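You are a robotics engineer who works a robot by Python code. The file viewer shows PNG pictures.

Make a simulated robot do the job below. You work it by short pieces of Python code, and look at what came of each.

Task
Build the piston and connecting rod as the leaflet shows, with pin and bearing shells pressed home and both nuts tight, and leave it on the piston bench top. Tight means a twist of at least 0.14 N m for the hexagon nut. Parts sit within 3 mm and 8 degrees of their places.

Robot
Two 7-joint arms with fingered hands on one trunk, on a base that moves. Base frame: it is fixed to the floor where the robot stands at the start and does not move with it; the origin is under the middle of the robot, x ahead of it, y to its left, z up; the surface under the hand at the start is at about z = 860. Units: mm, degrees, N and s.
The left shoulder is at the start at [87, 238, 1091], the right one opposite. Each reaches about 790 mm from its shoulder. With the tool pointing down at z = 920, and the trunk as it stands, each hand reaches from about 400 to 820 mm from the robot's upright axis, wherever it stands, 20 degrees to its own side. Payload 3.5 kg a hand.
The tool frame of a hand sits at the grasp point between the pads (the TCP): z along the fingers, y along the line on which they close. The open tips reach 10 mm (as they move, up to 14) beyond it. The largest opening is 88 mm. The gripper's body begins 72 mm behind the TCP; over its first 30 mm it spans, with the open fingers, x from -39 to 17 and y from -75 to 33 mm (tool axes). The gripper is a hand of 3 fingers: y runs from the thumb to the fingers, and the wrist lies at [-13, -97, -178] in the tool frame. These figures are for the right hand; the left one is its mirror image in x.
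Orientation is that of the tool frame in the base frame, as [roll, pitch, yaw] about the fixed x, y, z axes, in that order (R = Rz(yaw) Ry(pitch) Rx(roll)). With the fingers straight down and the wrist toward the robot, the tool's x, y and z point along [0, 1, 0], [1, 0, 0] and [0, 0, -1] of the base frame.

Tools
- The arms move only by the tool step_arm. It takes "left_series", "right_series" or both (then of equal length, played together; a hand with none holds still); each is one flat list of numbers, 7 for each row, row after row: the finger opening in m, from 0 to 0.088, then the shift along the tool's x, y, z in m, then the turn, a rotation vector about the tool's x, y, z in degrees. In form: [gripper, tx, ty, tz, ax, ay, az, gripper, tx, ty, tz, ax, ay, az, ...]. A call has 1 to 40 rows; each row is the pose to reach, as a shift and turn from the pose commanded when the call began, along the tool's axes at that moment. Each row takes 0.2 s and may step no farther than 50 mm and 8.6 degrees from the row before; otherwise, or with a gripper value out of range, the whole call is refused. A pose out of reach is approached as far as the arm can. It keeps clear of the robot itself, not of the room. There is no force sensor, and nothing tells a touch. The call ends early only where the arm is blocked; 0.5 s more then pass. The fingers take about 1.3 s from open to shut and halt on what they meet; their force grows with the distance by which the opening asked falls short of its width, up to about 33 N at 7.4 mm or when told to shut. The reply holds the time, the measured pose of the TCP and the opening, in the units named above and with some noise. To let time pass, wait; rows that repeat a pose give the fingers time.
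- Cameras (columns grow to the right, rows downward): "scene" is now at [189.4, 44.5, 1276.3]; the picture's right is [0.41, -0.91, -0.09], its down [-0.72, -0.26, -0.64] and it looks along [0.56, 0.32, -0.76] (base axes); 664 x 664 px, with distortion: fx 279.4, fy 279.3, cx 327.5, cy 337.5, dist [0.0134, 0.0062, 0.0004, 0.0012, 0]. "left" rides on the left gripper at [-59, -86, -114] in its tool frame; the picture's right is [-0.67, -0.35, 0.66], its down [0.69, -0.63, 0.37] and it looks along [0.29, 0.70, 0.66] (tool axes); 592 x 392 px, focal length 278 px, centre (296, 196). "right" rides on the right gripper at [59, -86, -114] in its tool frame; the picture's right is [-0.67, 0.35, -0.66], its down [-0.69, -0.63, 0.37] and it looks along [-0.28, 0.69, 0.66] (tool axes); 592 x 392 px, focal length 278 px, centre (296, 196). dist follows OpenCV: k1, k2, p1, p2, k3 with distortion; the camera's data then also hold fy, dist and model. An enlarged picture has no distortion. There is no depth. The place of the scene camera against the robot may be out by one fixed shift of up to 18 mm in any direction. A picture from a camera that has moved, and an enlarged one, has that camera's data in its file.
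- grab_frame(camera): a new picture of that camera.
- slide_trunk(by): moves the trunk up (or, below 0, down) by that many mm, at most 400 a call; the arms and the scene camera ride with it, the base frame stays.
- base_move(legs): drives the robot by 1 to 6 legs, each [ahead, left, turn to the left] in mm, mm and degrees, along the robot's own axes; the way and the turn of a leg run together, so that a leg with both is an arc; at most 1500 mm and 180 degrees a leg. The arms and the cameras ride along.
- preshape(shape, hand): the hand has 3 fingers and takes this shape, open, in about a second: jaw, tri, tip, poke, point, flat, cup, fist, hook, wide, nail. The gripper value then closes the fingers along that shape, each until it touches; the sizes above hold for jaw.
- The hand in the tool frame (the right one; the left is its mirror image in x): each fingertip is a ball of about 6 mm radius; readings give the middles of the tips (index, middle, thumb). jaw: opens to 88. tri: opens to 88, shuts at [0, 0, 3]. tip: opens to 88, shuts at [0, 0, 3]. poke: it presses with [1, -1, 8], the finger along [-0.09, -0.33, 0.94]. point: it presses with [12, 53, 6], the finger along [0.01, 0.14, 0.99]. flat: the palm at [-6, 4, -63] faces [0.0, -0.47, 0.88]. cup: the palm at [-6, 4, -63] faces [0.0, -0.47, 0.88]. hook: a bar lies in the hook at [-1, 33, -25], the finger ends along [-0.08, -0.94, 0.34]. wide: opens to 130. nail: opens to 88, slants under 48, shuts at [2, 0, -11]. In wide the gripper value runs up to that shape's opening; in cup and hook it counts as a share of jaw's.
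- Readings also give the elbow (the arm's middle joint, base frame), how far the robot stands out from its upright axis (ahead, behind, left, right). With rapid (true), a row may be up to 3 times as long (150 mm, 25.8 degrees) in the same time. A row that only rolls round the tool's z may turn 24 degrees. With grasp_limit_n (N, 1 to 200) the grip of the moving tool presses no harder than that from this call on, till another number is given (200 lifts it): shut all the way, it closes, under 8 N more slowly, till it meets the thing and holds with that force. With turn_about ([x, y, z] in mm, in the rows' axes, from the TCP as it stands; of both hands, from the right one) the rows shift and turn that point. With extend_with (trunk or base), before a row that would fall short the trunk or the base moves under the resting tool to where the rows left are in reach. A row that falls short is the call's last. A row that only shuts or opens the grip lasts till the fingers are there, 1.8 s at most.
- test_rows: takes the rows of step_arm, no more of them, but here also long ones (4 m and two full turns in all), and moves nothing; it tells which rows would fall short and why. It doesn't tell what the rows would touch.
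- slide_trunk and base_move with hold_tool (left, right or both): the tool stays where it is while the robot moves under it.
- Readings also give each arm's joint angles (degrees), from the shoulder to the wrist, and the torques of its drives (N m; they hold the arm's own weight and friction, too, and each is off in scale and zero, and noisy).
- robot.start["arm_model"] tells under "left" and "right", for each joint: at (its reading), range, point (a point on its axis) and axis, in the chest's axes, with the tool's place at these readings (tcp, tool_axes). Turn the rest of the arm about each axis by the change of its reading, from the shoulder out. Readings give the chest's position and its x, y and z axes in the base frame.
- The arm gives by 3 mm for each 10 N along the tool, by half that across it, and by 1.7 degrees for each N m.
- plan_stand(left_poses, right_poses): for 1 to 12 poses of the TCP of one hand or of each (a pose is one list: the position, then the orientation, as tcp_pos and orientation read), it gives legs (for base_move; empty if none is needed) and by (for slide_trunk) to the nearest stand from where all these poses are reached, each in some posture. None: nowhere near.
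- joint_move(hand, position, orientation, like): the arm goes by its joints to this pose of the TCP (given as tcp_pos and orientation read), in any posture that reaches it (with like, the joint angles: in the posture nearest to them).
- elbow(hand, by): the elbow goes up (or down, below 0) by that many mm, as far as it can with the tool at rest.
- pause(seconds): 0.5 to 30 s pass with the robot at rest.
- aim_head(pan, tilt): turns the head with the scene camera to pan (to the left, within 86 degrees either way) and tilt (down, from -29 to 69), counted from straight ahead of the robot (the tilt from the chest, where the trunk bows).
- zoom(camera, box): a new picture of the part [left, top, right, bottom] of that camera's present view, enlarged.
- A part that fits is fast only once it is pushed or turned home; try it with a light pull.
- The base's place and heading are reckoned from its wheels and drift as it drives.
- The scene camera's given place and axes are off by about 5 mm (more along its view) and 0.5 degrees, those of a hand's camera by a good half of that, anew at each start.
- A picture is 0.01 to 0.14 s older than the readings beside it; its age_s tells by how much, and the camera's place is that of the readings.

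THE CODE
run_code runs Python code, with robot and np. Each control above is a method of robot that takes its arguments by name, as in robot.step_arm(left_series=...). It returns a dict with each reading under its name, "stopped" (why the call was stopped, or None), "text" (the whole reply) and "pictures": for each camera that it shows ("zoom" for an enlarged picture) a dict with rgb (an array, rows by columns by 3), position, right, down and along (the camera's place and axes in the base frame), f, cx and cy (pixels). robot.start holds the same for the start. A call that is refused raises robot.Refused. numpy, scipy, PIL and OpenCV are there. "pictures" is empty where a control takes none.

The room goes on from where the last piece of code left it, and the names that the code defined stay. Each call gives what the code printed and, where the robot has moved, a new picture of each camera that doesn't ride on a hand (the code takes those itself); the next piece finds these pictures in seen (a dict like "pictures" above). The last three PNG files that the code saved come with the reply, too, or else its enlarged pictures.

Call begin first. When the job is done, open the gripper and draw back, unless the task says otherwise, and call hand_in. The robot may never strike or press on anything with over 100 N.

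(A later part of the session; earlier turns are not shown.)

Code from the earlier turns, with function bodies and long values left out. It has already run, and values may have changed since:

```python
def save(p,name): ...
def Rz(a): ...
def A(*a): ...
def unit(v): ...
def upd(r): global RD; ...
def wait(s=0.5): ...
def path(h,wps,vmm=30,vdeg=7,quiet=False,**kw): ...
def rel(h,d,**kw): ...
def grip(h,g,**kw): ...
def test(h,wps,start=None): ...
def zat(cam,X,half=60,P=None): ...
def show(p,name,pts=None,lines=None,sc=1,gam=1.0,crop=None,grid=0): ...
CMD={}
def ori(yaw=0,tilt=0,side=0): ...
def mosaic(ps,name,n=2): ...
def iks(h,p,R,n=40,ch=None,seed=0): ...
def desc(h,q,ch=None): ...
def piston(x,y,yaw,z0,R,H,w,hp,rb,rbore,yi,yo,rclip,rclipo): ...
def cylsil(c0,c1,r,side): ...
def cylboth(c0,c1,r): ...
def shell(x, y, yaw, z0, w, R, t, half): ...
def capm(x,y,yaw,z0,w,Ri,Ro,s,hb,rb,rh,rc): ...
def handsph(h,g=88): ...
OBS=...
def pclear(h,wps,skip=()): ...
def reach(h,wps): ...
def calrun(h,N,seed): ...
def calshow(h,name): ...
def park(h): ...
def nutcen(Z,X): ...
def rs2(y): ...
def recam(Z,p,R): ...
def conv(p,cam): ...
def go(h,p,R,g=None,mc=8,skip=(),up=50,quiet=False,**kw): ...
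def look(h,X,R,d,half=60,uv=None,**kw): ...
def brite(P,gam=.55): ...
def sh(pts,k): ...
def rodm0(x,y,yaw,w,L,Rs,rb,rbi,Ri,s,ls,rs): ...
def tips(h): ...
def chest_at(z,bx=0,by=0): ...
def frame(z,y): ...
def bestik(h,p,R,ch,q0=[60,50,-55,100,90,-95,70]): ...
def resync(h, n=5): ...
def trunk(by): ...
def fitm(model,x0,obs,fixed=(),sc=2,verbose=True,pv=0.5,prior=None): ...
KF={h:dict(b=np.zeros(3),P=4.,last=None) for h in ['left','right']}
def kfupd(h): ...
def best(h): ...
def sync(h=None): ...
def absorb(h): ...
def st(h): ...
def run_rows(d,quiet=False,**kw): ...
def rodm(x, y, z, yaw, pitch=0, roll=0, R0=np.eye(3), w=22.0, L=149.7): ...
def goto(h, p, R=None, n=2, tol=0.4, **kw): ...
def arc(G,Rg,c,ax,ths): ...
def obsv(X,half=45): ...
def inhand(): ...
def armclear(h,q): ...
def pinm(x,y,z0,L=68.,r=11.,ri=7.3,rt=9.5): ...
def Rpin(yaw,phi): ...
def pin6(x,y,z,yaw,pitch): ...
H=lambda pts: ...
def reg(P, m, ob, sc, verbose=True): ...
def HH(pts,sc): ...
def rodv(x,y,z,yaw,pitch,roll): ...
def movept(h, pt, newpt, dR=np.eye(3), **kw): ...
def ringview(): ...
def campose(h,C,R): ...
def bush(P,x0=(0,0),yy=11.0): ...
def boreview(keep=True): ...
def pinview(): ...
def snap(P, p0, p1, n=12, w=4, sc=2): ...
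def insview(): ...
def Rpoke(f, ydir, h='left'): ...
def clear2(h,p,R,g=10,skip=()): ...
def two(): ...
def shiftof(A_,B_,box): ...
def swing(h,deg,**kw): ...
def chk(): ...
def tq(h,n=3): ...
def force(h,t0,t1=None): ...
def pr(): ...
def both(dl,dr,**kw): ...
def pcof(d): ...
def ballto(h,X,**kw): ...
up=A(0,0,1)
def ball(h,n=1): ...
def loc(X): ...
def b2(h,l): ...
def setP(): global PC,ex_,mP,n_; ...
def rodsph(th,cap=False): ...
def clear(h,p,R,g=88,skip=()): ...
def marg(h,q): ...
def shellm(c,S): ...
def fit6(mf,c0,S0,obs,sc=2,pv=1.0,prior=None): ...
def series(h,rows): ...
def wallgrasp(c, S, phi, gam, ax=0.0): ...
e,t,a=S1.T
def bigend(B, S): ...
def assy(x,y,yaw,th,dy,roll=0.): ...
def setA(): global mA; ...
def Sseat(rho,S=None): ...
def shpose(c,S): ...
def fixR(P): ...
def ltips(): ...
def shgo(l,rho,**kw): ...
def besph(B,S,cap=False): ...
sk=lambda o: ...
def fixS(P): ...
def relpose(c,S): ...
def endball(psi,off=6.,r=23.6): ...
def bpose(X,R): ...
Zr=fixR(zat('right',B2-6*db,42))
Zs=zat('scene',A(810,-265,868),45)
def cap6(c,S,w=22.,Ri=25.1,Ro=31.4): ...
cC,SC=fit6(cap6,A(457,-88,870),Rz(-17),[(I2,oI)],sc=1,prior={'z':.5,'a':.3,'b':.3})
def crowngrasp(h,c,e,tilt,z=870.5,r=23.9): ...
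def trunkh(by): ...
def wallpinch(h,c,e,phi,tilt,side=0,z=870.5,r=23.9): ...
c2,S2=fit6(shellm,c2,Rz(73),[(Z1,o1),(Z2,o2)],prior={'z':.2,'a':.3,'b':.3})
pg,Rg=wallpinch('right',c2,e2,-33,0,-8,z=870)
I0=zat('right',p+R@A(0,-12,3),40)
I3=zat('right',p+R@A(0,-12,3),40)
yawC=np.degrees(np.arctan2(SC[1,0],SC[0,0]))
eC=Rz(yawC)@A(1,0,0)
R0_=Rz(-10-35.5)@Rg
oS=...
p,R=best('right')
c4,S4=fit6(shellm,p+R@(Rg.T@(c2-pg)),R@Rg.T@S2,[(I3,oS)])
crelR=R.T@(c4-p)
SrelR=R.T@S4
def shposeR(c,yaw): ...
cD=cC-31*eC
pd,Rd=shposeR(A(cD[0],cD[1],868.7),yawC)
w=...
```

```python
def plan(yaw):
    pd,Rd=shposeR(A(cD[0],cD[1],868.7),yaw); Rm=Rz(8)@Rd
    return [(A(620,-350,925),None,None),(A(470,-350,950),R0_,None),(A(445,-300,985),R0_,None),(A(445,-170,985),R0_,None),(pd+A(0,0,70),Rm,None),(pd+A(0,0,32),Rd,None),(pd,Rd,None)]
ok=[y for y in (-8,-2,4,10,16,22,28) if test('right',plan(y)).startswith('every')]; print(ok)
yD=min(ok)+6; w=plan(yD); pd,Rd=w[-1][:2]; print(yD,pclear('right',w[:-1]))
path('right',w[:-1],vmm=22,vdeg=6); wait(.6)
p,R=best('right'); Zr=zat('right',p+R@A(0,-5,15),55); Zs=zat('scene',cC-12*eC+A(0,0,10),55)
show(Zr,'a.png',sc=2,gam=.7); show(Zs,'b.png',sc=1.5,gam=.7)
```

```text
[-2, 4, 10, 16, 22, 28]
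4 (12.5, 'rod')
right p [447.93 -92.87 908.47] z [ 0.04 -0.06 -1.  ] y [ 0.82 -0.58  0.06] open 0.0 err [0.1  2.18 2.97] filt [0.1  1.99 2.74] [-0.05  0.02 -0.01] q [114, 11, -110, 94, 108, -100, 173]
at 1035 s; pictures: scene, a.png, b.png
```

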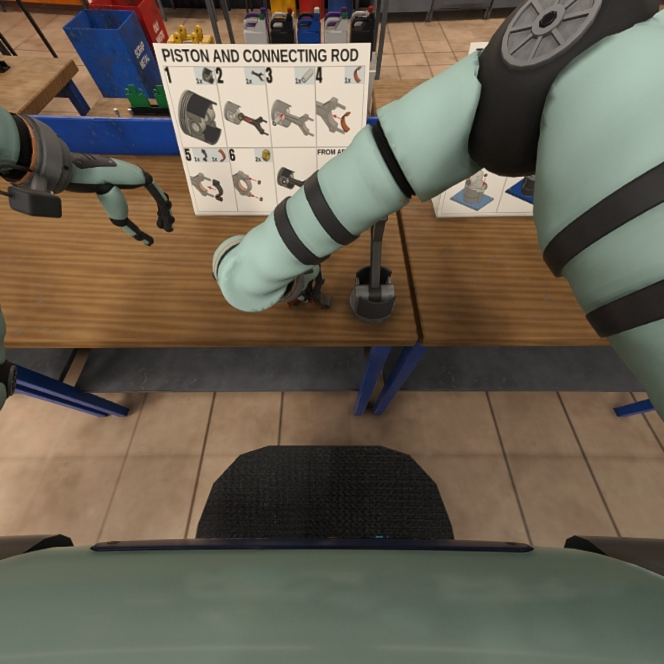

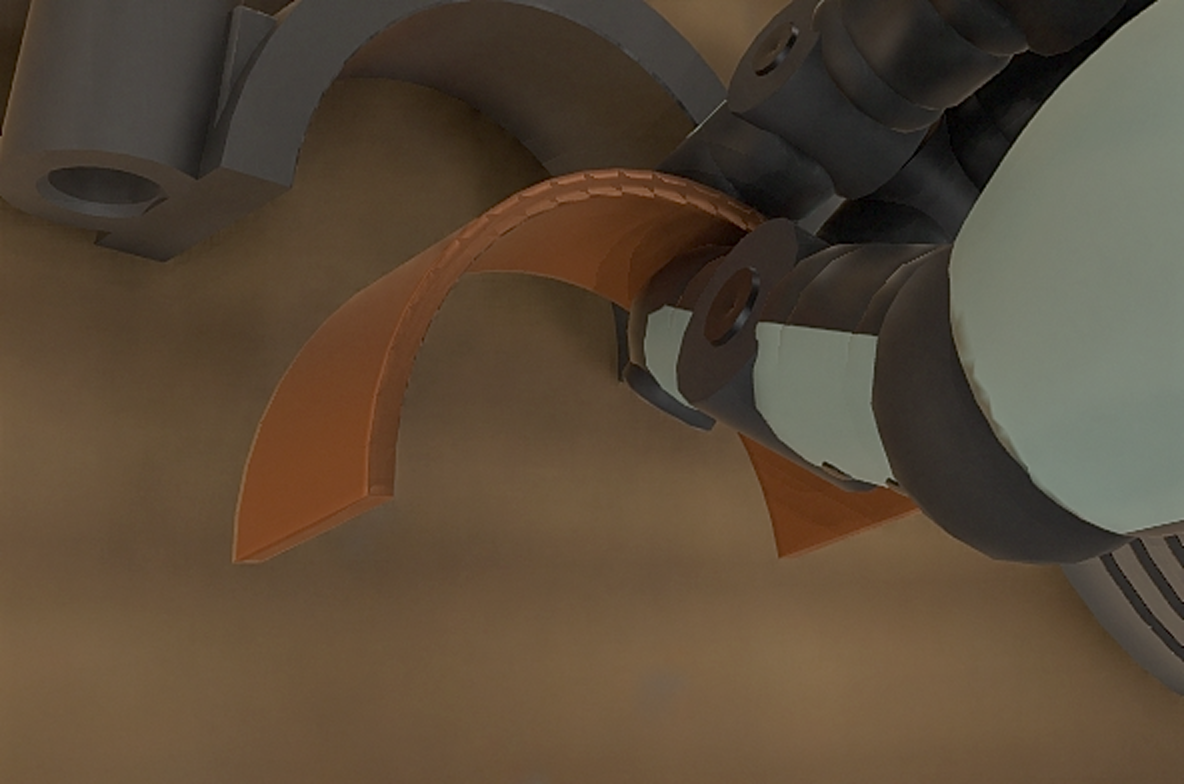

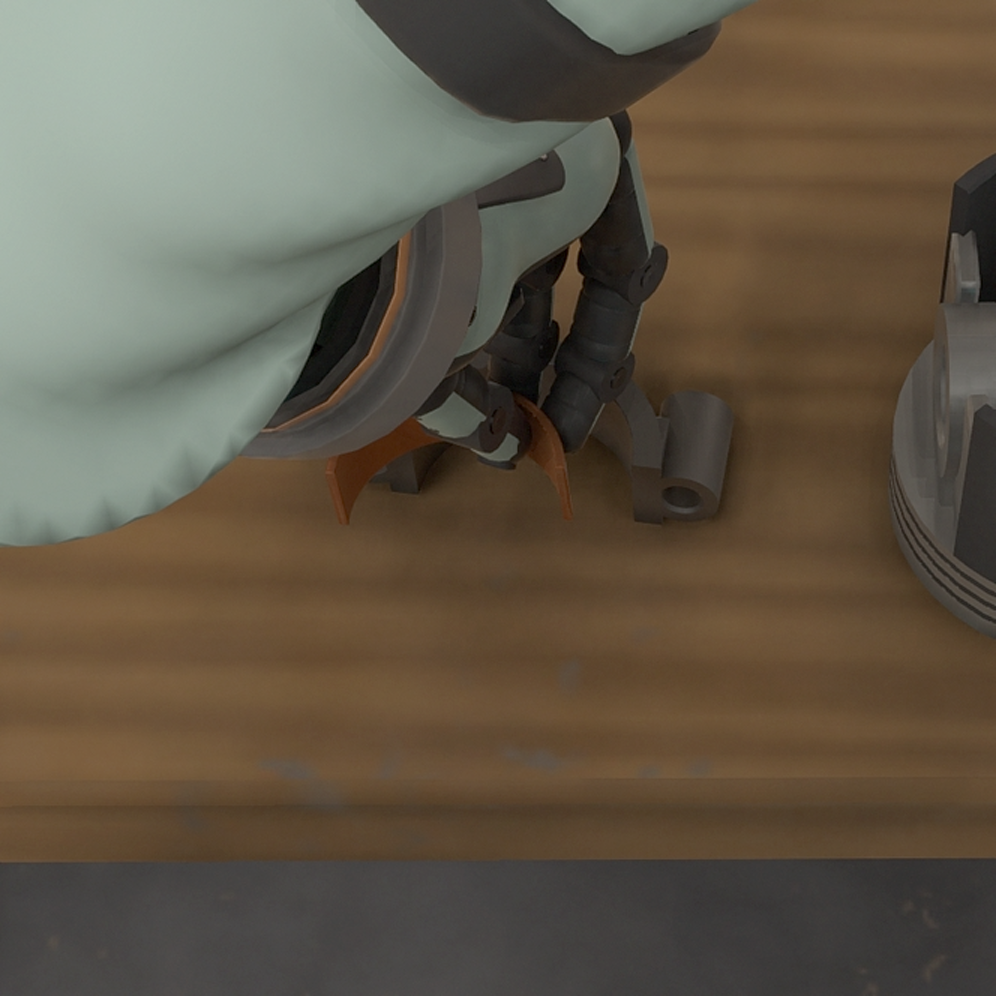

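```python
oS=[('to1',[(365,496)]),('ti1',[(394,495)]),('bo1',[(233,563)]),('bi0',[(779,557)]),('to',[(378,380),(430,268),(520,192),(620,168),(720,195)]),('bi',[(490,270),(580,285),(760,475)]),('bo',[(248,460),(290,365),(350,300)])]
oC=[('ti1',[(292,186)]),('bi1',[(167,262)]),('to1',[(223,166)]),('ti',[(320,100),(380,35),(560,10),(660,80)]),('bi',[(350,78),(450,95),(540,160)])]
ZrR=reg(Zr,cap6(cC,SC),oC,2); offR=ZrR['position']-Zr['position']
p,R=best('right'); c4,S4=fit6(shellm,p+R@crelR+offR,R@SrelR,[(ZrR,oS)]); print(c4,S4,(c4-cC)@SC)
crelR=R.T@(c4-p-offR); SrelR=R.T@S4
d=A(cD[0],cD[1],869.3)-c4; print(d)
w=[(CMD['right'][0]+d+A(0,0,16),None,None),(CMD['right'][0]+d,None,None)]; t=test('right',w); print(t[:80])
X=(p+offR+d+tips('right')@R.T-cC)@SC; print('tips vs cap',X)
```

```text
reg right [ 0.23  3.57 -1.98] 0.26
x=3.02(0.13), y=0.71(0.28), z=1.43(0.41), a=-2.96(0.21), b=2.54(0.30), c=-4.26(0.20)
rms [('to1', 0.05), ('ti1', 0.09), ('bo1', 0.05), ('bi0', 0.1), ('to', 0.11), ('bi', 0.1), ('bo', 0.04)] views []
[430.7  -78.16 902.34] [[ 1.    0.    0.05]
 [-0.01  1.    0.05]
 [-0.05 -0.05  1.  ]] [-28.94   7.75  32.2 ]
[ -3.    -6.83 -33.04]
every row is in reach
right fingertips at the last pose, as now bent (base frame
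tips vs cap [[ -5.71  -6.81   0.36]
 [-12.46 -17.87   0.2 ]
 [-16.27  -5.53   0.36]]
at 1035 s; pictures: scene
```

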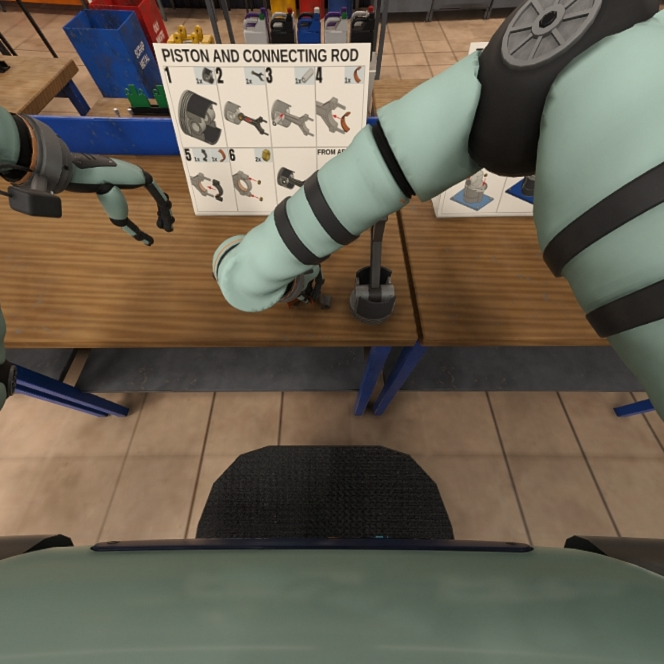

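```python
p0,R0=CMD['right']; cc=p0+R0@crelR+d
for dy in (-8,-5,-2,0):
    w=[(p0+d*A(1,1,0)+A(0,0,-12),None,None)]+[(cc+Rz(dy)@(p0+d-cc)+A(0,0,z),Rz(dy)@R0,None) for z in (6,0)]
    if test('right',w).startswith('every'): break
print(dy); path('right',w,vmm=5,vdeg=3); wait(.5)
grip('right',10); wait(.4); p,R=best('right'); I0=zat('right',p+R@A(0,-5,5),55)
rel('right',A(0,0,35),vmm=6); wait(.5); Zr=zat('right',cC-12*eC,60); show(Zr,'a.png',sc=2,gam=.7); save(I0,'b.png')
```

```text
-5
right p [ 444.02 -100.8   875.03] z [ 0.03 -0.06 -1.  ] y [ 0.76 -0.64  0.06] open 0.0 err [0.63 2.14 2.61] filt [0.18 2.34 2.34] [ 0.15  0.25 -0.02] q [120, 4, -121, 91, 112, -85, 173]
right p [ 444.18 -101.38  874.6 ] z [ 0.03 -0.06 -1.  ] y [ 0.76 -0.64  0.06] open 8.5 err [0.59 0.83 1.21] filt [0.34 1.76 1.91] [ 0.15  0.25 -0.02] q [120, 4, -121, 91, 112, -85, 173]
Traceback (most recent call last):
  File "code175", line 6, in <module>
    grip('right',10); wait(.4); p,R=best('right'); I0=zat('right',p+R@A(0,-5,5),55)
                      ~~~~^^^^
Refused: 0.4 is not a number from 0.5 to 30
at 1039 s; pictures: scene
```

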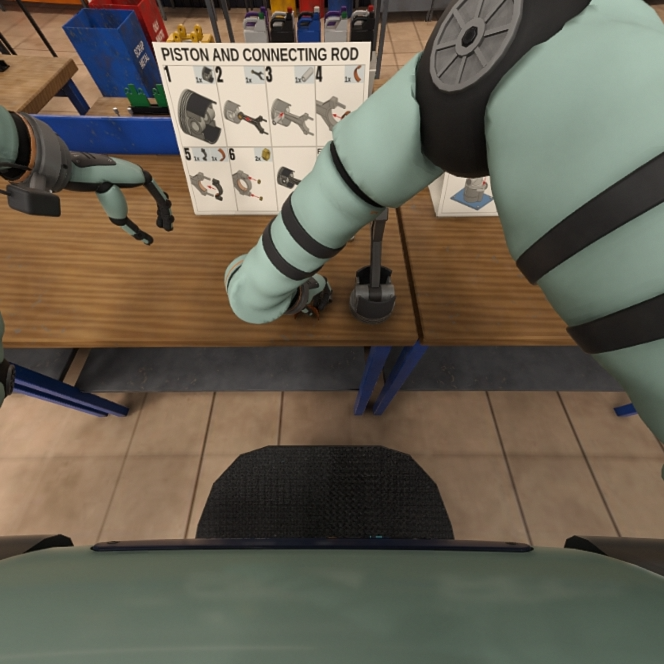

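```python
wait(.5); print(tips('right')); p,R=best('right'); I0=zat('right',p+R@A(0,-5,5),55)
w=[(CMD['right'][0]+A(0,0,14),None,None),(CMD['right'][0]+A(0,0,40),Rz(6)@CMD['right'][1],None)]; print(test('right',w)[:50])
path('right',w,vmm=6); wait(.5); Zr=zat('right',cC-12*eC,60); show(Zr,'a.png',sc=2,gam=.7); save(I0,'b.png')
```

```text
[[  4.8  10.9   3.8]
 [ -8.8  11.    3.6]
 [ -0.5 -11.5   3.4]]
every row is in reach
right fingertips at the last
right p [ 444.38 -101.64  914.65] z [ 0.04 -0.06 -1.  ] y [ 0.82 -0.57  0.06] open 8.7 err [0.77 1.2  2.01] filt [0.54 1.5  1.95] [ 0.03 -0.04 -0.41] q [125, 9, -119, 97, 110, -85, 169]
at 1042 s; pictures: scene, a.png, b.png
```

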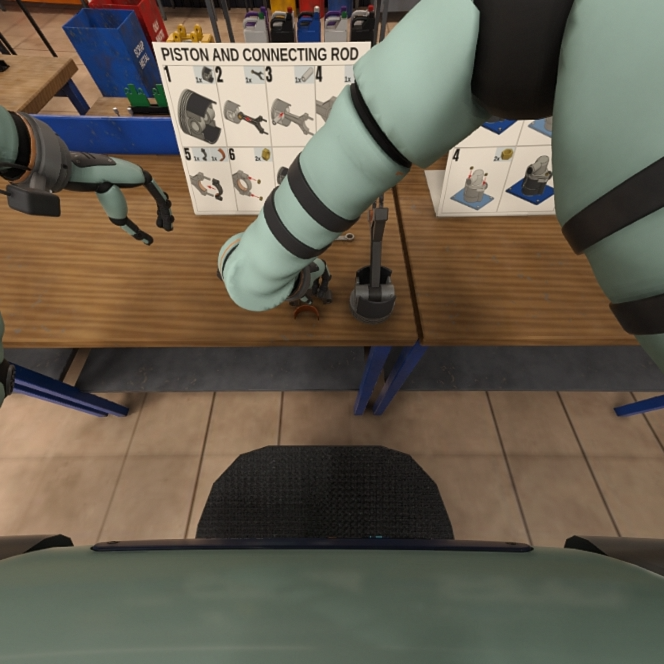

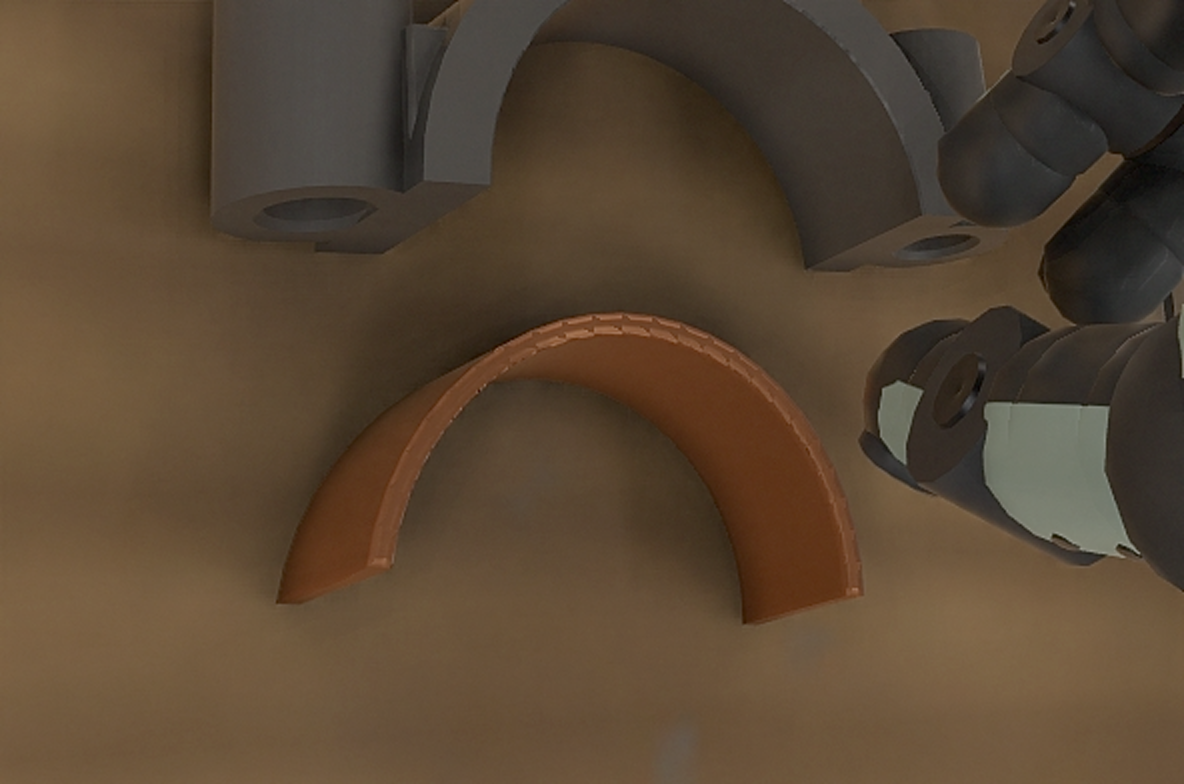

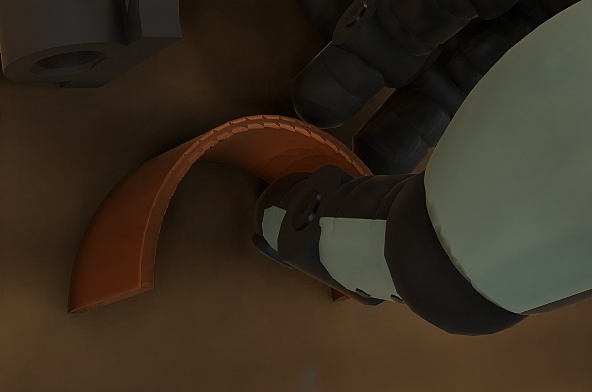

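```python
oS=[('to1',[(368,566)]),('ti1',[(392,567)]),('bo1',[(276,603)]),('bi1',[(299,603)]),('bi0',[(744,624)]),('to0',[(864,596)]),('to',[(410,440),(490,352),(610,312),(740,352),(830,460)]),('bi',[(540,378),(640,412),(725,520)])]
oC=[('ti1',[(490,184)]),('bi1',[(384,254)]),('to1',[(423,180)]),('ti0',[(921,215)]),('bi0',[(806,268)]),('ti',[(505,90),(545,20),(840,50),(895,135)]),('bi',[(560,42),(680,75),(770,165)])]
cC,SC=fit6(cap6,cC,SC,[(Zr,oC)],prior={'z':.1,'a':.2,'b':.2}); 
c4,S4=fit6(shellm,A(cD[0],cD[1],cC[2]-2.2),SC,[(Zr,oS)],prior={'z':.3,'a':.2,'b':.2}); print(cC,SC[:,0],(c4-cC)@SC,np.degrees((SC.T@S4)[1,0]))
OBS['sh2']=('cyl',c4[0]+8,c4[1],27,878)
w=[(CMD['right'][0]+A(0,0,70),Rz(10)@CMD['right'][1],None),(A(445,-190,1000),ori(-5),None),(A(445,-340,1010),ori(20),None)]; print(test('right',w)[:60],pclear('right',w))
path('right',w); print(desc('right',np.array(RD['right_joint angles'])))
yawC=np.degrees(np.arctan2(SC[1,0],SC[0,0])); eC=Rz(yawC)@A(1,0,0); tC=np.cross(up,eC); Rg=ori(yawC)
go('left',cC+14*eC+A(0,0,55),Rg,56); wait(.6); Za=zat('left',cC-6*eC,60); show(Za,'a.png',sc=2,gam=.7)
```

```text
x=5.52(0.07), y=-6.51(0.09), z=0.04(0.10), a=-1.51(0.20), b=-0.01(0.15), c=12.70(0.16)
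rms [('ti1', 0.07), ('bi1', 0.14), ('to1', 0.07), ('ti0', 0.16), ('bi0', 0.34), ('ti', 0.18), ('bi', 0.15)] views []
x=-0.51(0.09), y=-2.43(0.19), z=1.56(0.34), a=-0.07(0.16), b=0.04(0.16), c=-7.59(0.15)
rms [('to1', 0.06), ('ti1', 0.14), ('bo1', 0.2), ('bi1', 0.05), ('bi0', 0.15), ('to0', 0.16), ('to', 0.18), ('bi', 0.1)] views []
[463.86 -96.13 870.15] [1.   0.07 0.  ] [-35.96  11.32  -0.38] -7.569887546734275
every row is in reach
right fingertips at the last pose, as  (10.3, 'rod')
right p [ 445.81 -340.   1012.15] z [ 0.  0. -1.] y [0.94 0.34 0.  ] open 8.7 err [ 0.88 -0.38  2.2 ] filt [ 0.81 -0.    2.15] [ 0.07 -0.19 -0.1 ] q [121, 84, -121, 132, 74, -46, 78]
q [121, 84, -121, 132, 74, -46, 78] mg 12 elbow [205, -597, 1319] wrist [354, -387, 1192]
left p [478.52 -95.46 926.15] z [ 0.  0. -1.] y [1.   0.07 0.  ] open 56.6 err [ 0.61 -0.3   0.85] filt [ 0.7  -0.33  0.99] [ 0.21 -0.09 -0.2 ] q [49, 16, -39, 110, 62, -139, 111]
at 1048 s; pictures: scene, a.png
```

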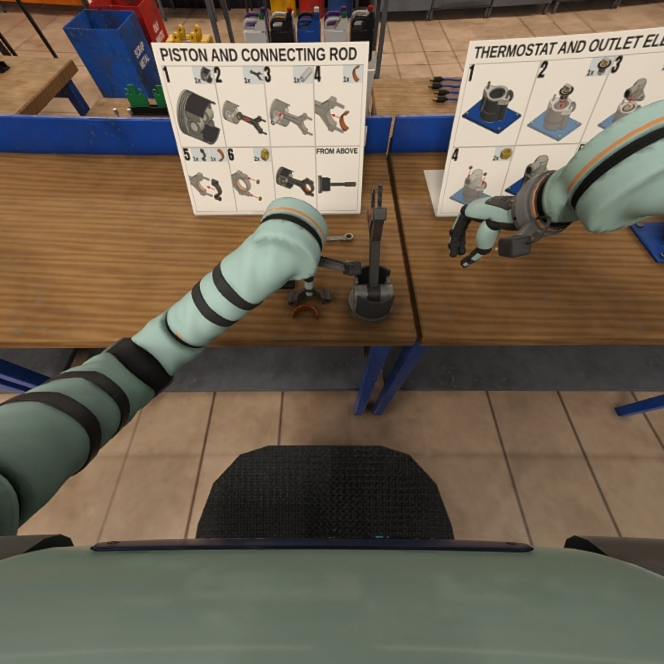

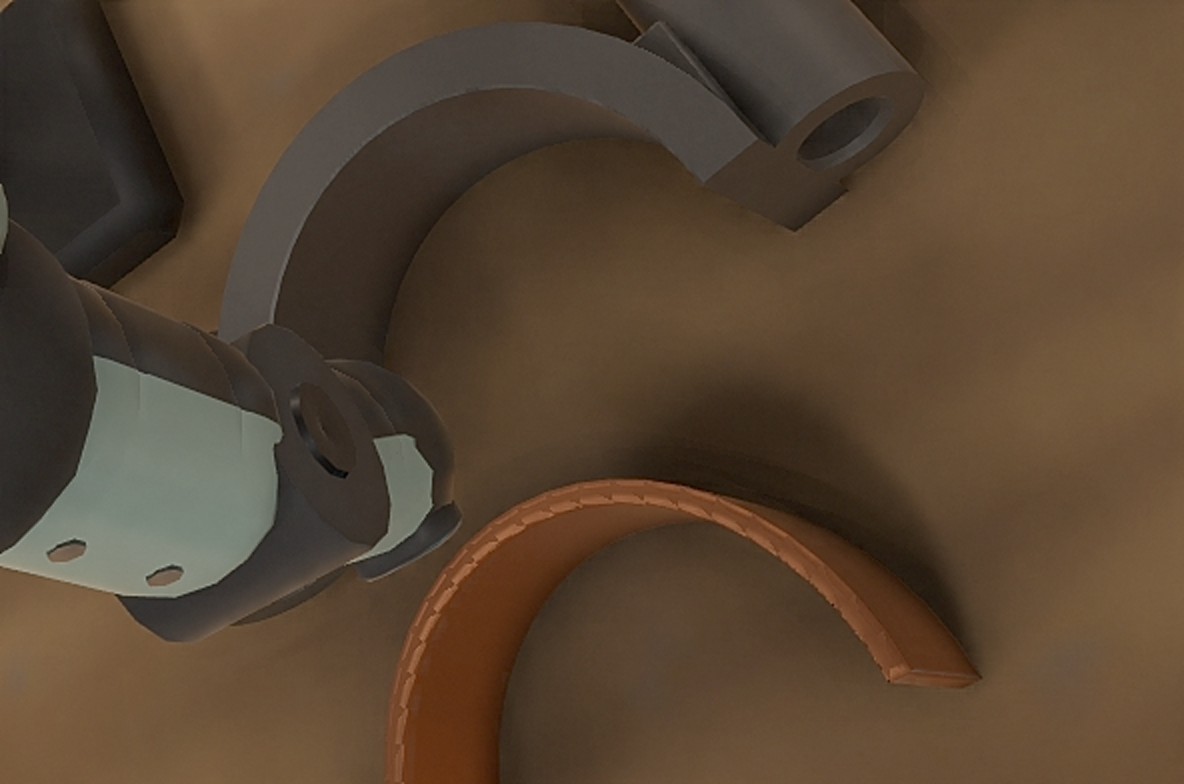

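```python
oC=[('ti0',[(705,182)]),('bi0',[(795,232)]),('to0',[(757,138)]),('ti',[(278,300),(330,175),(430,102),(530,88),(630,117)]),('to',[(225,300),(280,160),(380,60),(520,22),(650,47)]),('bi',[(388,330),(420,245),(500,168),(610,137)])]
oS=[('ti0',[(889,682)]),('to0',[(908,672)]),('bo0',[(983,677)]),('bi0',[(965,688)]),('to',[(386,750),(410,630),(490,522),(620,478),(760,520)]),('bi',[(500,730),(530,615),(610,542),(690,521)])]
SC=Rz(yawC); cC,SC=fit6(cap6,cC,SC,[(Za,oC)],prior={'z':.2,'a':.1,'b':.1}); 
c4,S4=fit6(shellm,c4*A(1,1,0)+A(0,0,868.5),Rz(yawC-7.6),[(Za,oS)],prior={'z':.3,'a':.1,'b':.1}); print(cC,SC[:,0],(c4-cC)@SC,np.degrees((SC.T@S4)[1,0]))
yawC=np.degrees(np.arctan2(SC[1,0],SC[0,0])); eC=Rz(yawC)@A(1,0,0); tC=np.cross(up,eC)
e4=unit(S4[:,0]*A(1,1,0)); pg,Rg=wallpinch('left',c4,e4,0,0,0,z=870)
b=KF['left']['b']; path('left',[(pg+A(0,0,32)-b,Rg,11)],vmm=12); wait(.5); b=KF['left']['b']; path('left',[(pg-b,Rg,11)],vmm=8); wait(.5)
Za=zat('left',cC-12*eC,55); m=shellm(c4,S4); mc_=cap6(cC,SC); show(Za,'a.png',sc=2,gam=.7,lines=[m['to'],mc_['ti']])
```

```text
x=-1.64(0.12), y=2.30(0.08), z=-0.00(0.19), a=0.07(0.10), b=-0.01(0.09), c=-0.07(0.23)
rms [('ti0', 0.16), ('bi0', 0.15), ('to0', 0.07), ('ti', 0.21), ('to', 0.21), ('bi', 0.14)] views []
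x=-0.83(0.11), y=1.91(0.10), z=-0.16(0.28), a=-0.05(0.10), b=-0.04(0.09), c=-0.55(0.22)
rms [('ti0', 0.04), ('to0', 0.16), ('bo0', 0.1), ('bi0', 0.14), ('to', 0.17), ('bi', 0.28)] views []
[462.22 -93.83 870.15] [1.   0.07 0.  ] [-35.2   10.82  -1.82] -8.056041206407961
left p [449.6  -89.76 904.89] z [-0.    0.01 -1.  ] y [ 1.   -0.07 -0.  ] open 11.5 err [-0.15 -2.22  0.79] filt [ 0.22 -1.4   0.88] [0.31 0.18 0.15] q [44, 20, -43, 117, 60, -131, 104]
left p [449.47 -88.59 873.57] z [-0.    0.01 -1.  ] y [ 1.   -0.07 -0.01] open 10.4 err [-1.06 -1.17  2.08] filt [-0.4  -1.29  1.46] [0.42 0.27 0.15] q [42, 22, -46, 115, 54, -123, 101]
at 1052 s; pictures: scene, a.png
```

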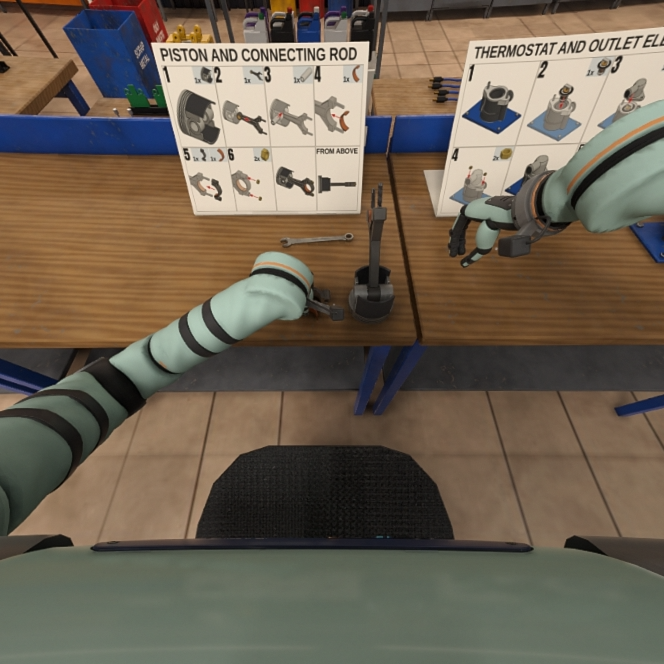

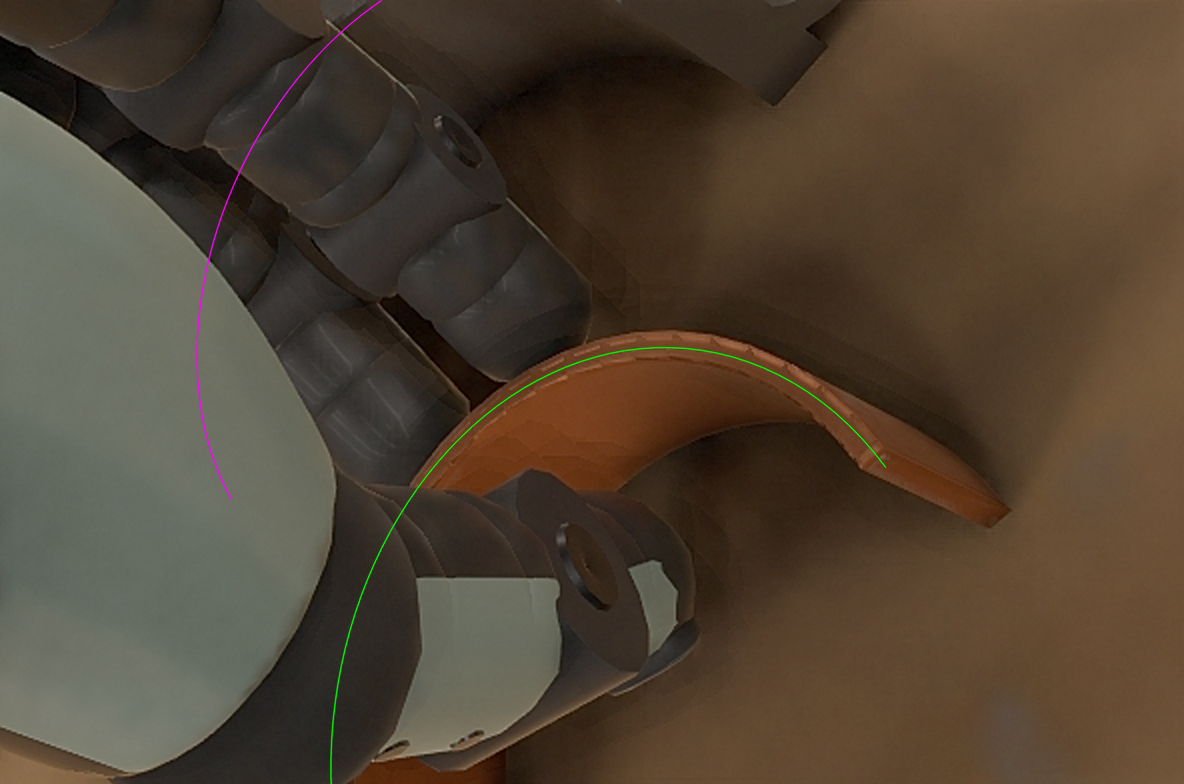

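```python
rel('left',.7*e4,quiet=True); grip('left',4,grasp_limit_n=5); grip('left',0.3,grasp_limit_n=5); wait(.5)
p0,R0=CMD['left']; cT=cC-28*eC; cT[2]=c4[2]; dR=Rz(8.0)
path('left',[(p0+A(0,0,1.5),None,None),(cT+dR@(p0-c4)+A(0,0,1.5),dR@R0,None),(cT+dR@(p0-c4),dR@R0,None)],vmm=3,vdeg=2); wait(.5)
grip('left',10); wait(.5); rel('left',A(0,0,30),vmm=6,quiet=True)
go('left',cC+24*eC+A(0,0,55),ori(yawC),20,skip=('cap','sh2')); wait(.6); Za=zat('left',cC-3*eC,60); show(Za,'a.png',sc=2,gam=.7)
```

```text
left p [449.79 -88.87 873.51] z [-0.01  0.01 -1.  ] y [ 1.   -0.07 -0.01] open 6.4 err [-1.28 -1.82  1.18] filt [-0.78 -1.52  1.39] [0.33 0.38 0.15] q [42, 22, -46, 115, 54, -122, 101]
left p [449.79 -88.87 873.51] z [-0.01  0.01 -1.  ] y [ 1.   -0.07 -0.01] open 6.0 err [-1.28 -1.82  1.18] filt [-0.78 -1.52  1.39] [0.33 0.38 0.15] q [42, 22, -46, 115, 54, -122, 101]
left p [457.89 -96.04 873.43] z [-0.01  0.   -1.  ] y [ 1.    0.07 -0.01] open 6.1 err [-0.42 -2.24  1.18] filt [-0.64 -1.8   1.31] [0.08 0.31 0.05] q [42, 17, -45, 111, 52, -129, 108]
left p [457.89 -96.04 873.43] z [-0.  0. -1.] y [ 1.    0.07 -0.  ] open 8.2 err [-0.6  -2.1   1.38] filt [-0.64 -1.8   1.31] [ 0.09  0.21 -0.05] q [42, 17, -45, 111, 52, -129, 108]
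left p [486.17 -93.43 927.24] z [-0.01 -0.   -1.  ] y [ 1.    0.07 -0.01] open 20.3 err [ 0.51 -1.04  2.75] filt [ 0.   -1.29  2.09] [-0.03  0.4  -0.13] q [48, 14, -37, 109, 60, -137, 107]
at 1060 s; pictures: scene, a.png
```

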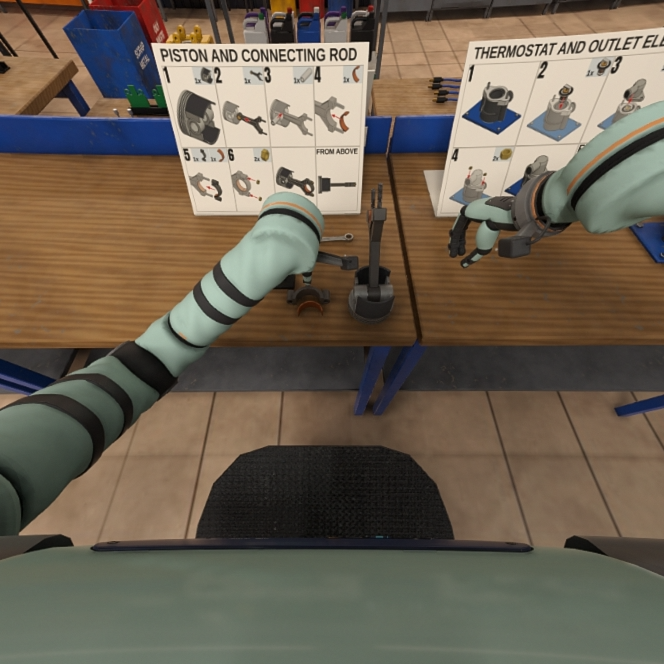

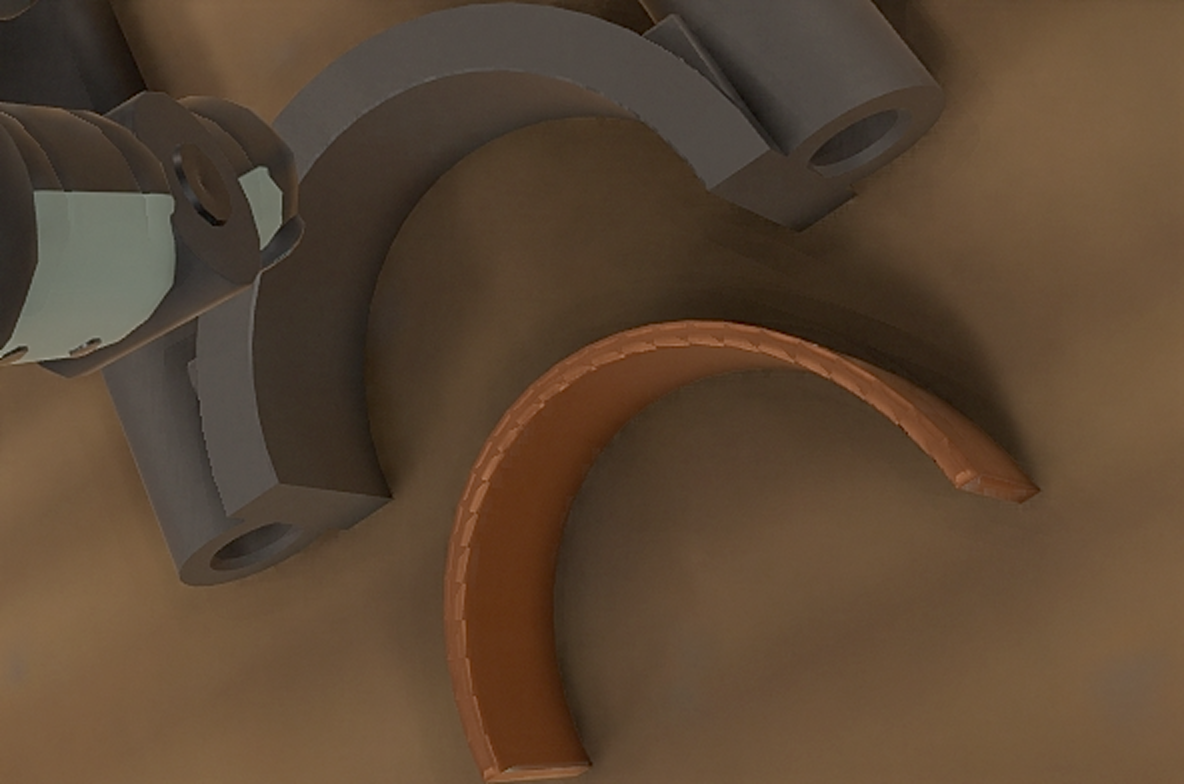

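```python
oC=[('ti0',[(711,190)]),('bi0',[(799,232)]),('to0',[(770,146)]),('ti1',[(279,483)]),('bi1',[(392,497)]),('ti',[(253,340),(330,145),(420,83),(510,69),(620,105)]),('to',[(200,330),(300,90),(400,22),(510,2),(630,32)]),('bi',[(365,370),(400,230),(490,143),(600,117)])]
oS=[('ti0',[(954,486)]),('bo0',[(1041,490)]),('bi0',[(1022,503)]),('to1',[(485,781)]),('bi1',[(592,765)]),('to',[(444,590),(480,450),(570,357),(700,319),(820,347)]),('bi',[(554,600),(590,465),(680,385),(770,368)])]
cC,SC=fit6(cap6,cC,SC,[(Za,oC)],prior={'z':.2,'a':.1,'b':.1}); 
c4,S4=fit6(shellm,cT,SC,[(Za,oS)],prior={'z':.3,'a':.1,'b':.1}); l4=(c4-cC)@SC; print(cC,SC[:,0],l4,np.degrees((SC.T@S4)[1,0]))
yawC=np.degrees(np.arctan2(SC[1,0],SC[0,0])); eC=Rz(yawC)@A(1,0,0); tC=np.cross(up,eC); Rg=ori(yawC)
def straddle(g,gap=1.0,lat=0.): # outer fingers 'gap' off the cap's crown
    return A(cC[0],cC[1],870.5)+(31.0+gap-g/2)*eC+lat*tC-Rg@A(0.6,0,3)
b=KF['left']['b']; path('left',[(straddle(46,5,l4[1])+A(0,0,30)-b,Rg,46)],vmm=12); wait(.5); b=KF['left']['b']; path('left',[(straddle(46,5,l4[1])-b,Rg,46)],vmm=8); wait(.5)
ims=[zat('left',cC+5*eC,55)]; b=KF['left']['b']
for g,gap,lat in [(38,3,l4[1]),(28,2,l4[1]/2),(19,2,0),(12,2,0)]:
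    path('left',[(straddle(g,gap,lat)-b,Rg,g)],vmm=3,quiet=True,grasp_limit_n=12); wait(.6); print(g,RD['left_opening'],tips('left')[:,1]); ims.append(zat('left',cC+5*eC,55))
mosaic(ims,'a.png')
```

```text
x=2.54(0.09), y=3.00(0.08), z=-0.23(0.18), a=0.03(0.09), b=-0.03(0.09), c=-3.81(0.14)
rms [('ti0', 0.11), ('bi0', 0.14), ('to0', 0.16), ('ti1', 0.11), ('bi1', 0.27), ('ti', 0.2), ('to', 0.16), ('bi', 0.08)] views []
x=1.92(0.06), y=0.41(0.08), z=-0.28(0.22), a=-0.05(0.10), b=-0.00(0.09), c=1.45(0.12)
rms [('ti0', 0.23), ('bo0', 0.07), ('bi0', 0.12), ('to1', 0.2), ('bi1', 0.07), ('to', 0.09), ('bi', 0.15)] views []
[464.76 -90.83 869.92] [1. 0. 0.] [-28.56  -4.46  -1.83] 1.4462340565188718
left p [477.62 -95.67 903.12] z [-0.  0. -1.] y [ 1.  0. -0.] open 45.1 err [-0.37 -0.91  1.19] filt [-0.16 -1.13  1.71] [ 0.2   0.2  -0.12] q [46, 18, -42, 110, 57, -128, 103]
left p [478.22 -95.48 873.71] z [-0.01  0.01 -1.  ] y [ 1.    0.   -0.01] open 45.1 err [ 0.88 -0.29  2.21] filt [ 0.29 -0.77  1.92] [ 0.3   0.3  -0.02] q [45, 19, -45, 108, 51, -121, 100]
38 37.2 [ 24.9  25.1 -24.6]
28 26.9 [ 20.3  20.7 -20.2]
19 19.7 [ 15.2  15.3 -16.3]
12 11.9 [ 9.  10.1 -6.3]
at 1069 s; pictures: scene, a.png
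```

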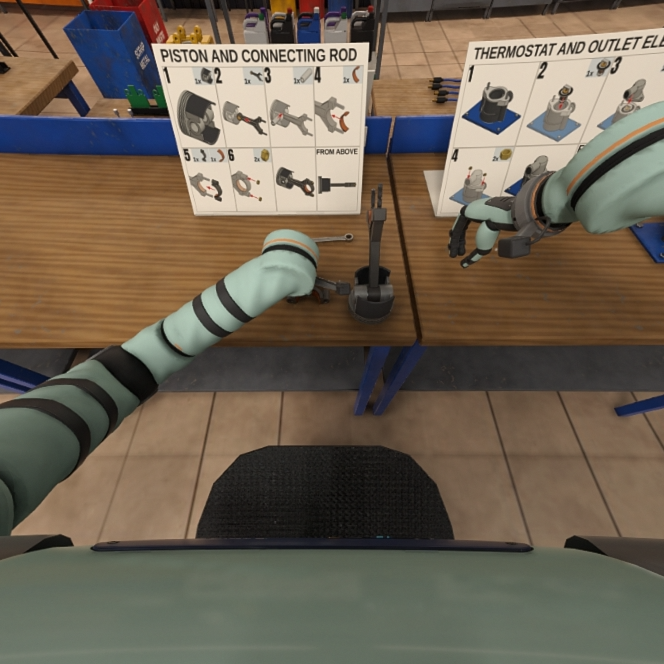

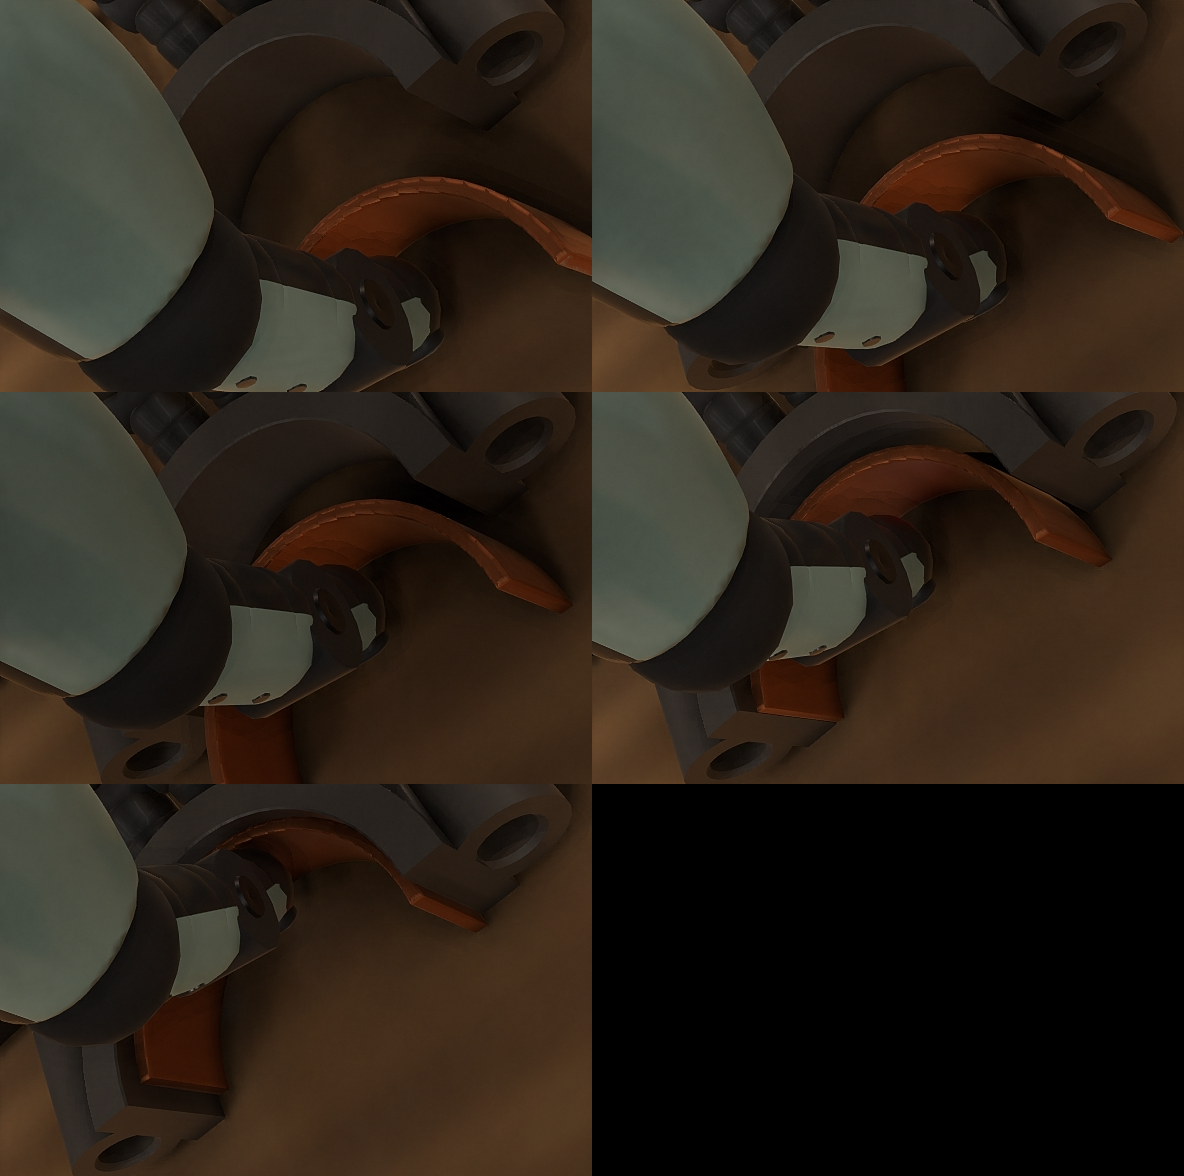

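```python
wait(.5); print(RD['left_opening'],tips('left')); Za=zat('left',cC+4*eC,52); show(Za,'a.png',sc=2,gam=.6); show(zat('scene',cC+10*eC,45),'b.png',sc=1.3,gam=.7)
```

```text
10.7 [[ -4.7  12.7   4. ]
 [  9.1  13.1   4.5]
 [ -0.8 -14.2   3.1]]
at 1070 s; pictures: scene, a.png, b.png
```

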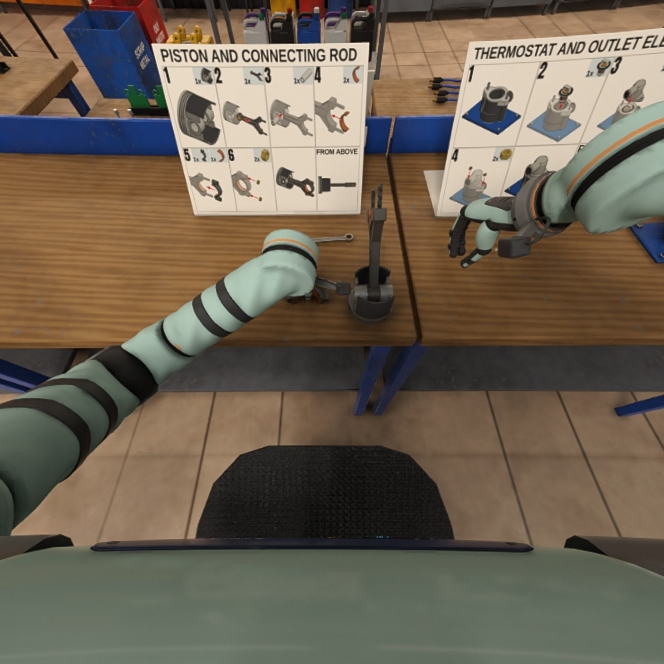

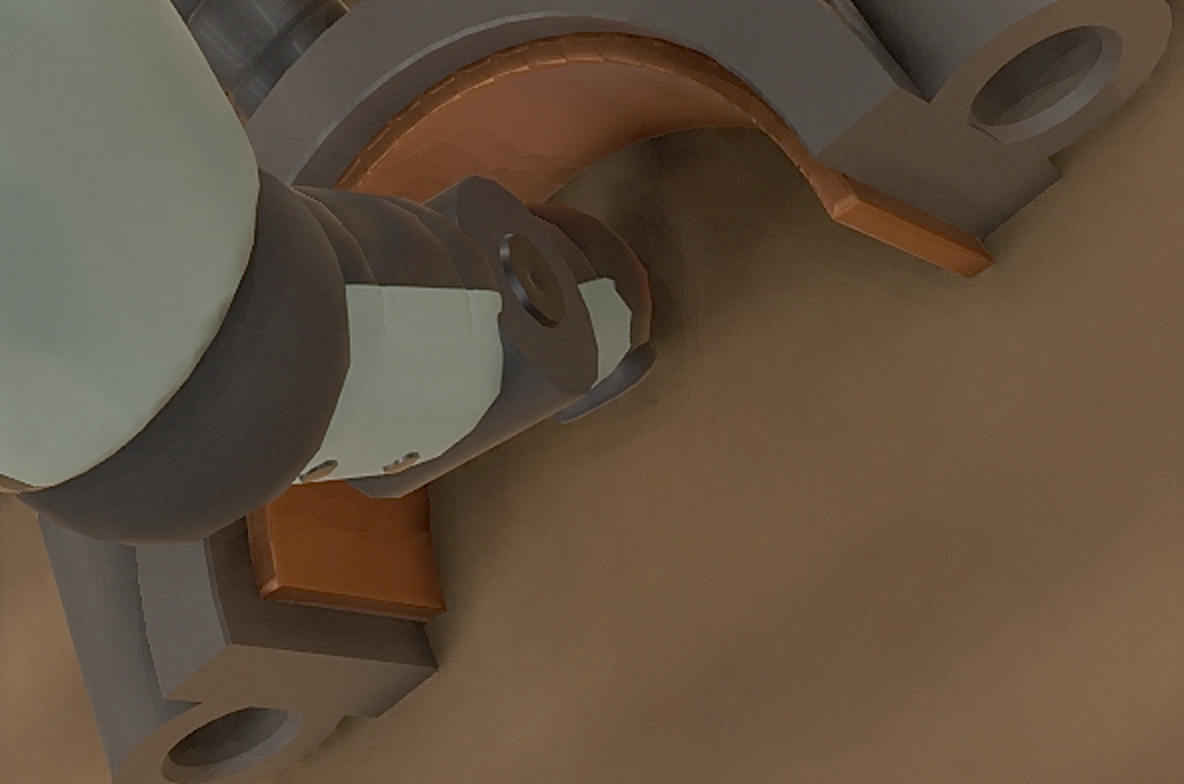

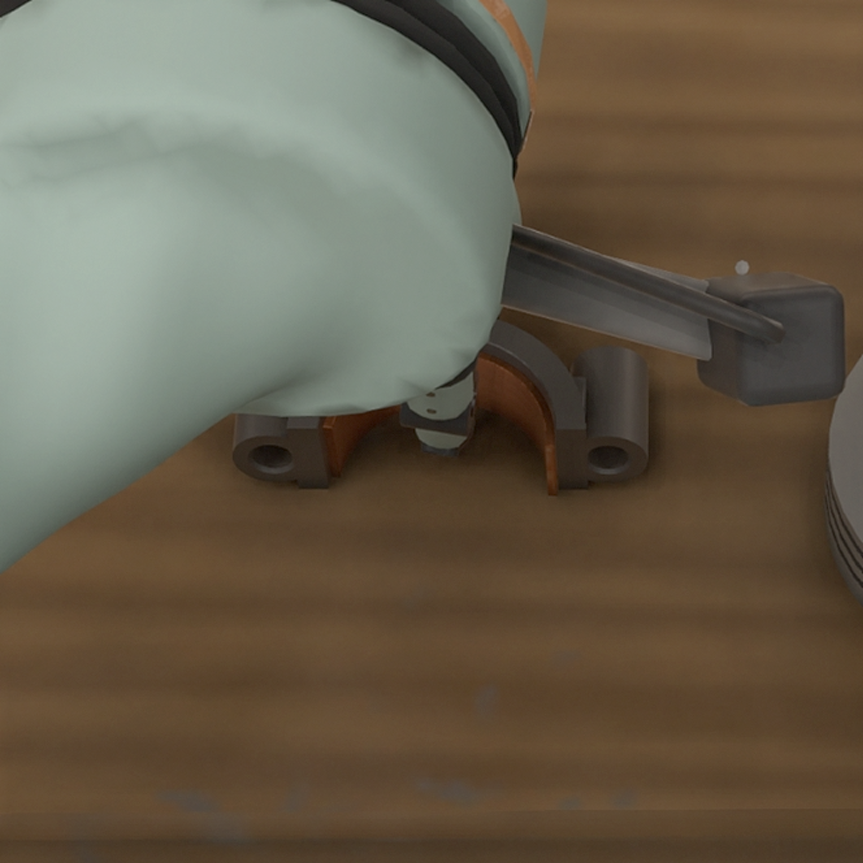

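```python
rel('left',0.3*eC,quiet=True); grip('left',0,grasp_limit_n=12); wait(1.); print(RD['left_opening'],tips('left')); I0=zat('left',cC+4*eC,52)
grip('left',16); wait(.8); Za=zat('left',cC+4*eC,52); show(I0,'a.png',sc=2,gam=.6); show(Za,'b.png',sc=2,gam=.6)
```

```text
left p [491.26 -91.83 873.05] z [-0.01  0.   -1.  ] y [ 1.    0.   -0.01] open 5.6 err [-0.67 -1.72  1.02] filt [-0.52 -1.28  1.47] [ 0.2   0.3  -0.02] q [46, 20, -44, 105, 51, -118, 98]
4.8 [[-6.1  8.2  2.7]
 [ 9.2  8.3  2.4]
 [ 1.1 -5.7  1.5]]
left p [491.26 -91.83 873.05] z [-0.01  0.   -1.  ] y [ 1.    0.   -0.01] open 15.9 err [-0.67 -1.72  1.32] filt [-0.52 -1.28  1.47] [ 0.2   0.3  -0.02] q [46, 20, -44, 105, 51, -118, 98]
at 1074 s; pictures: scene, a.png, b.png
```

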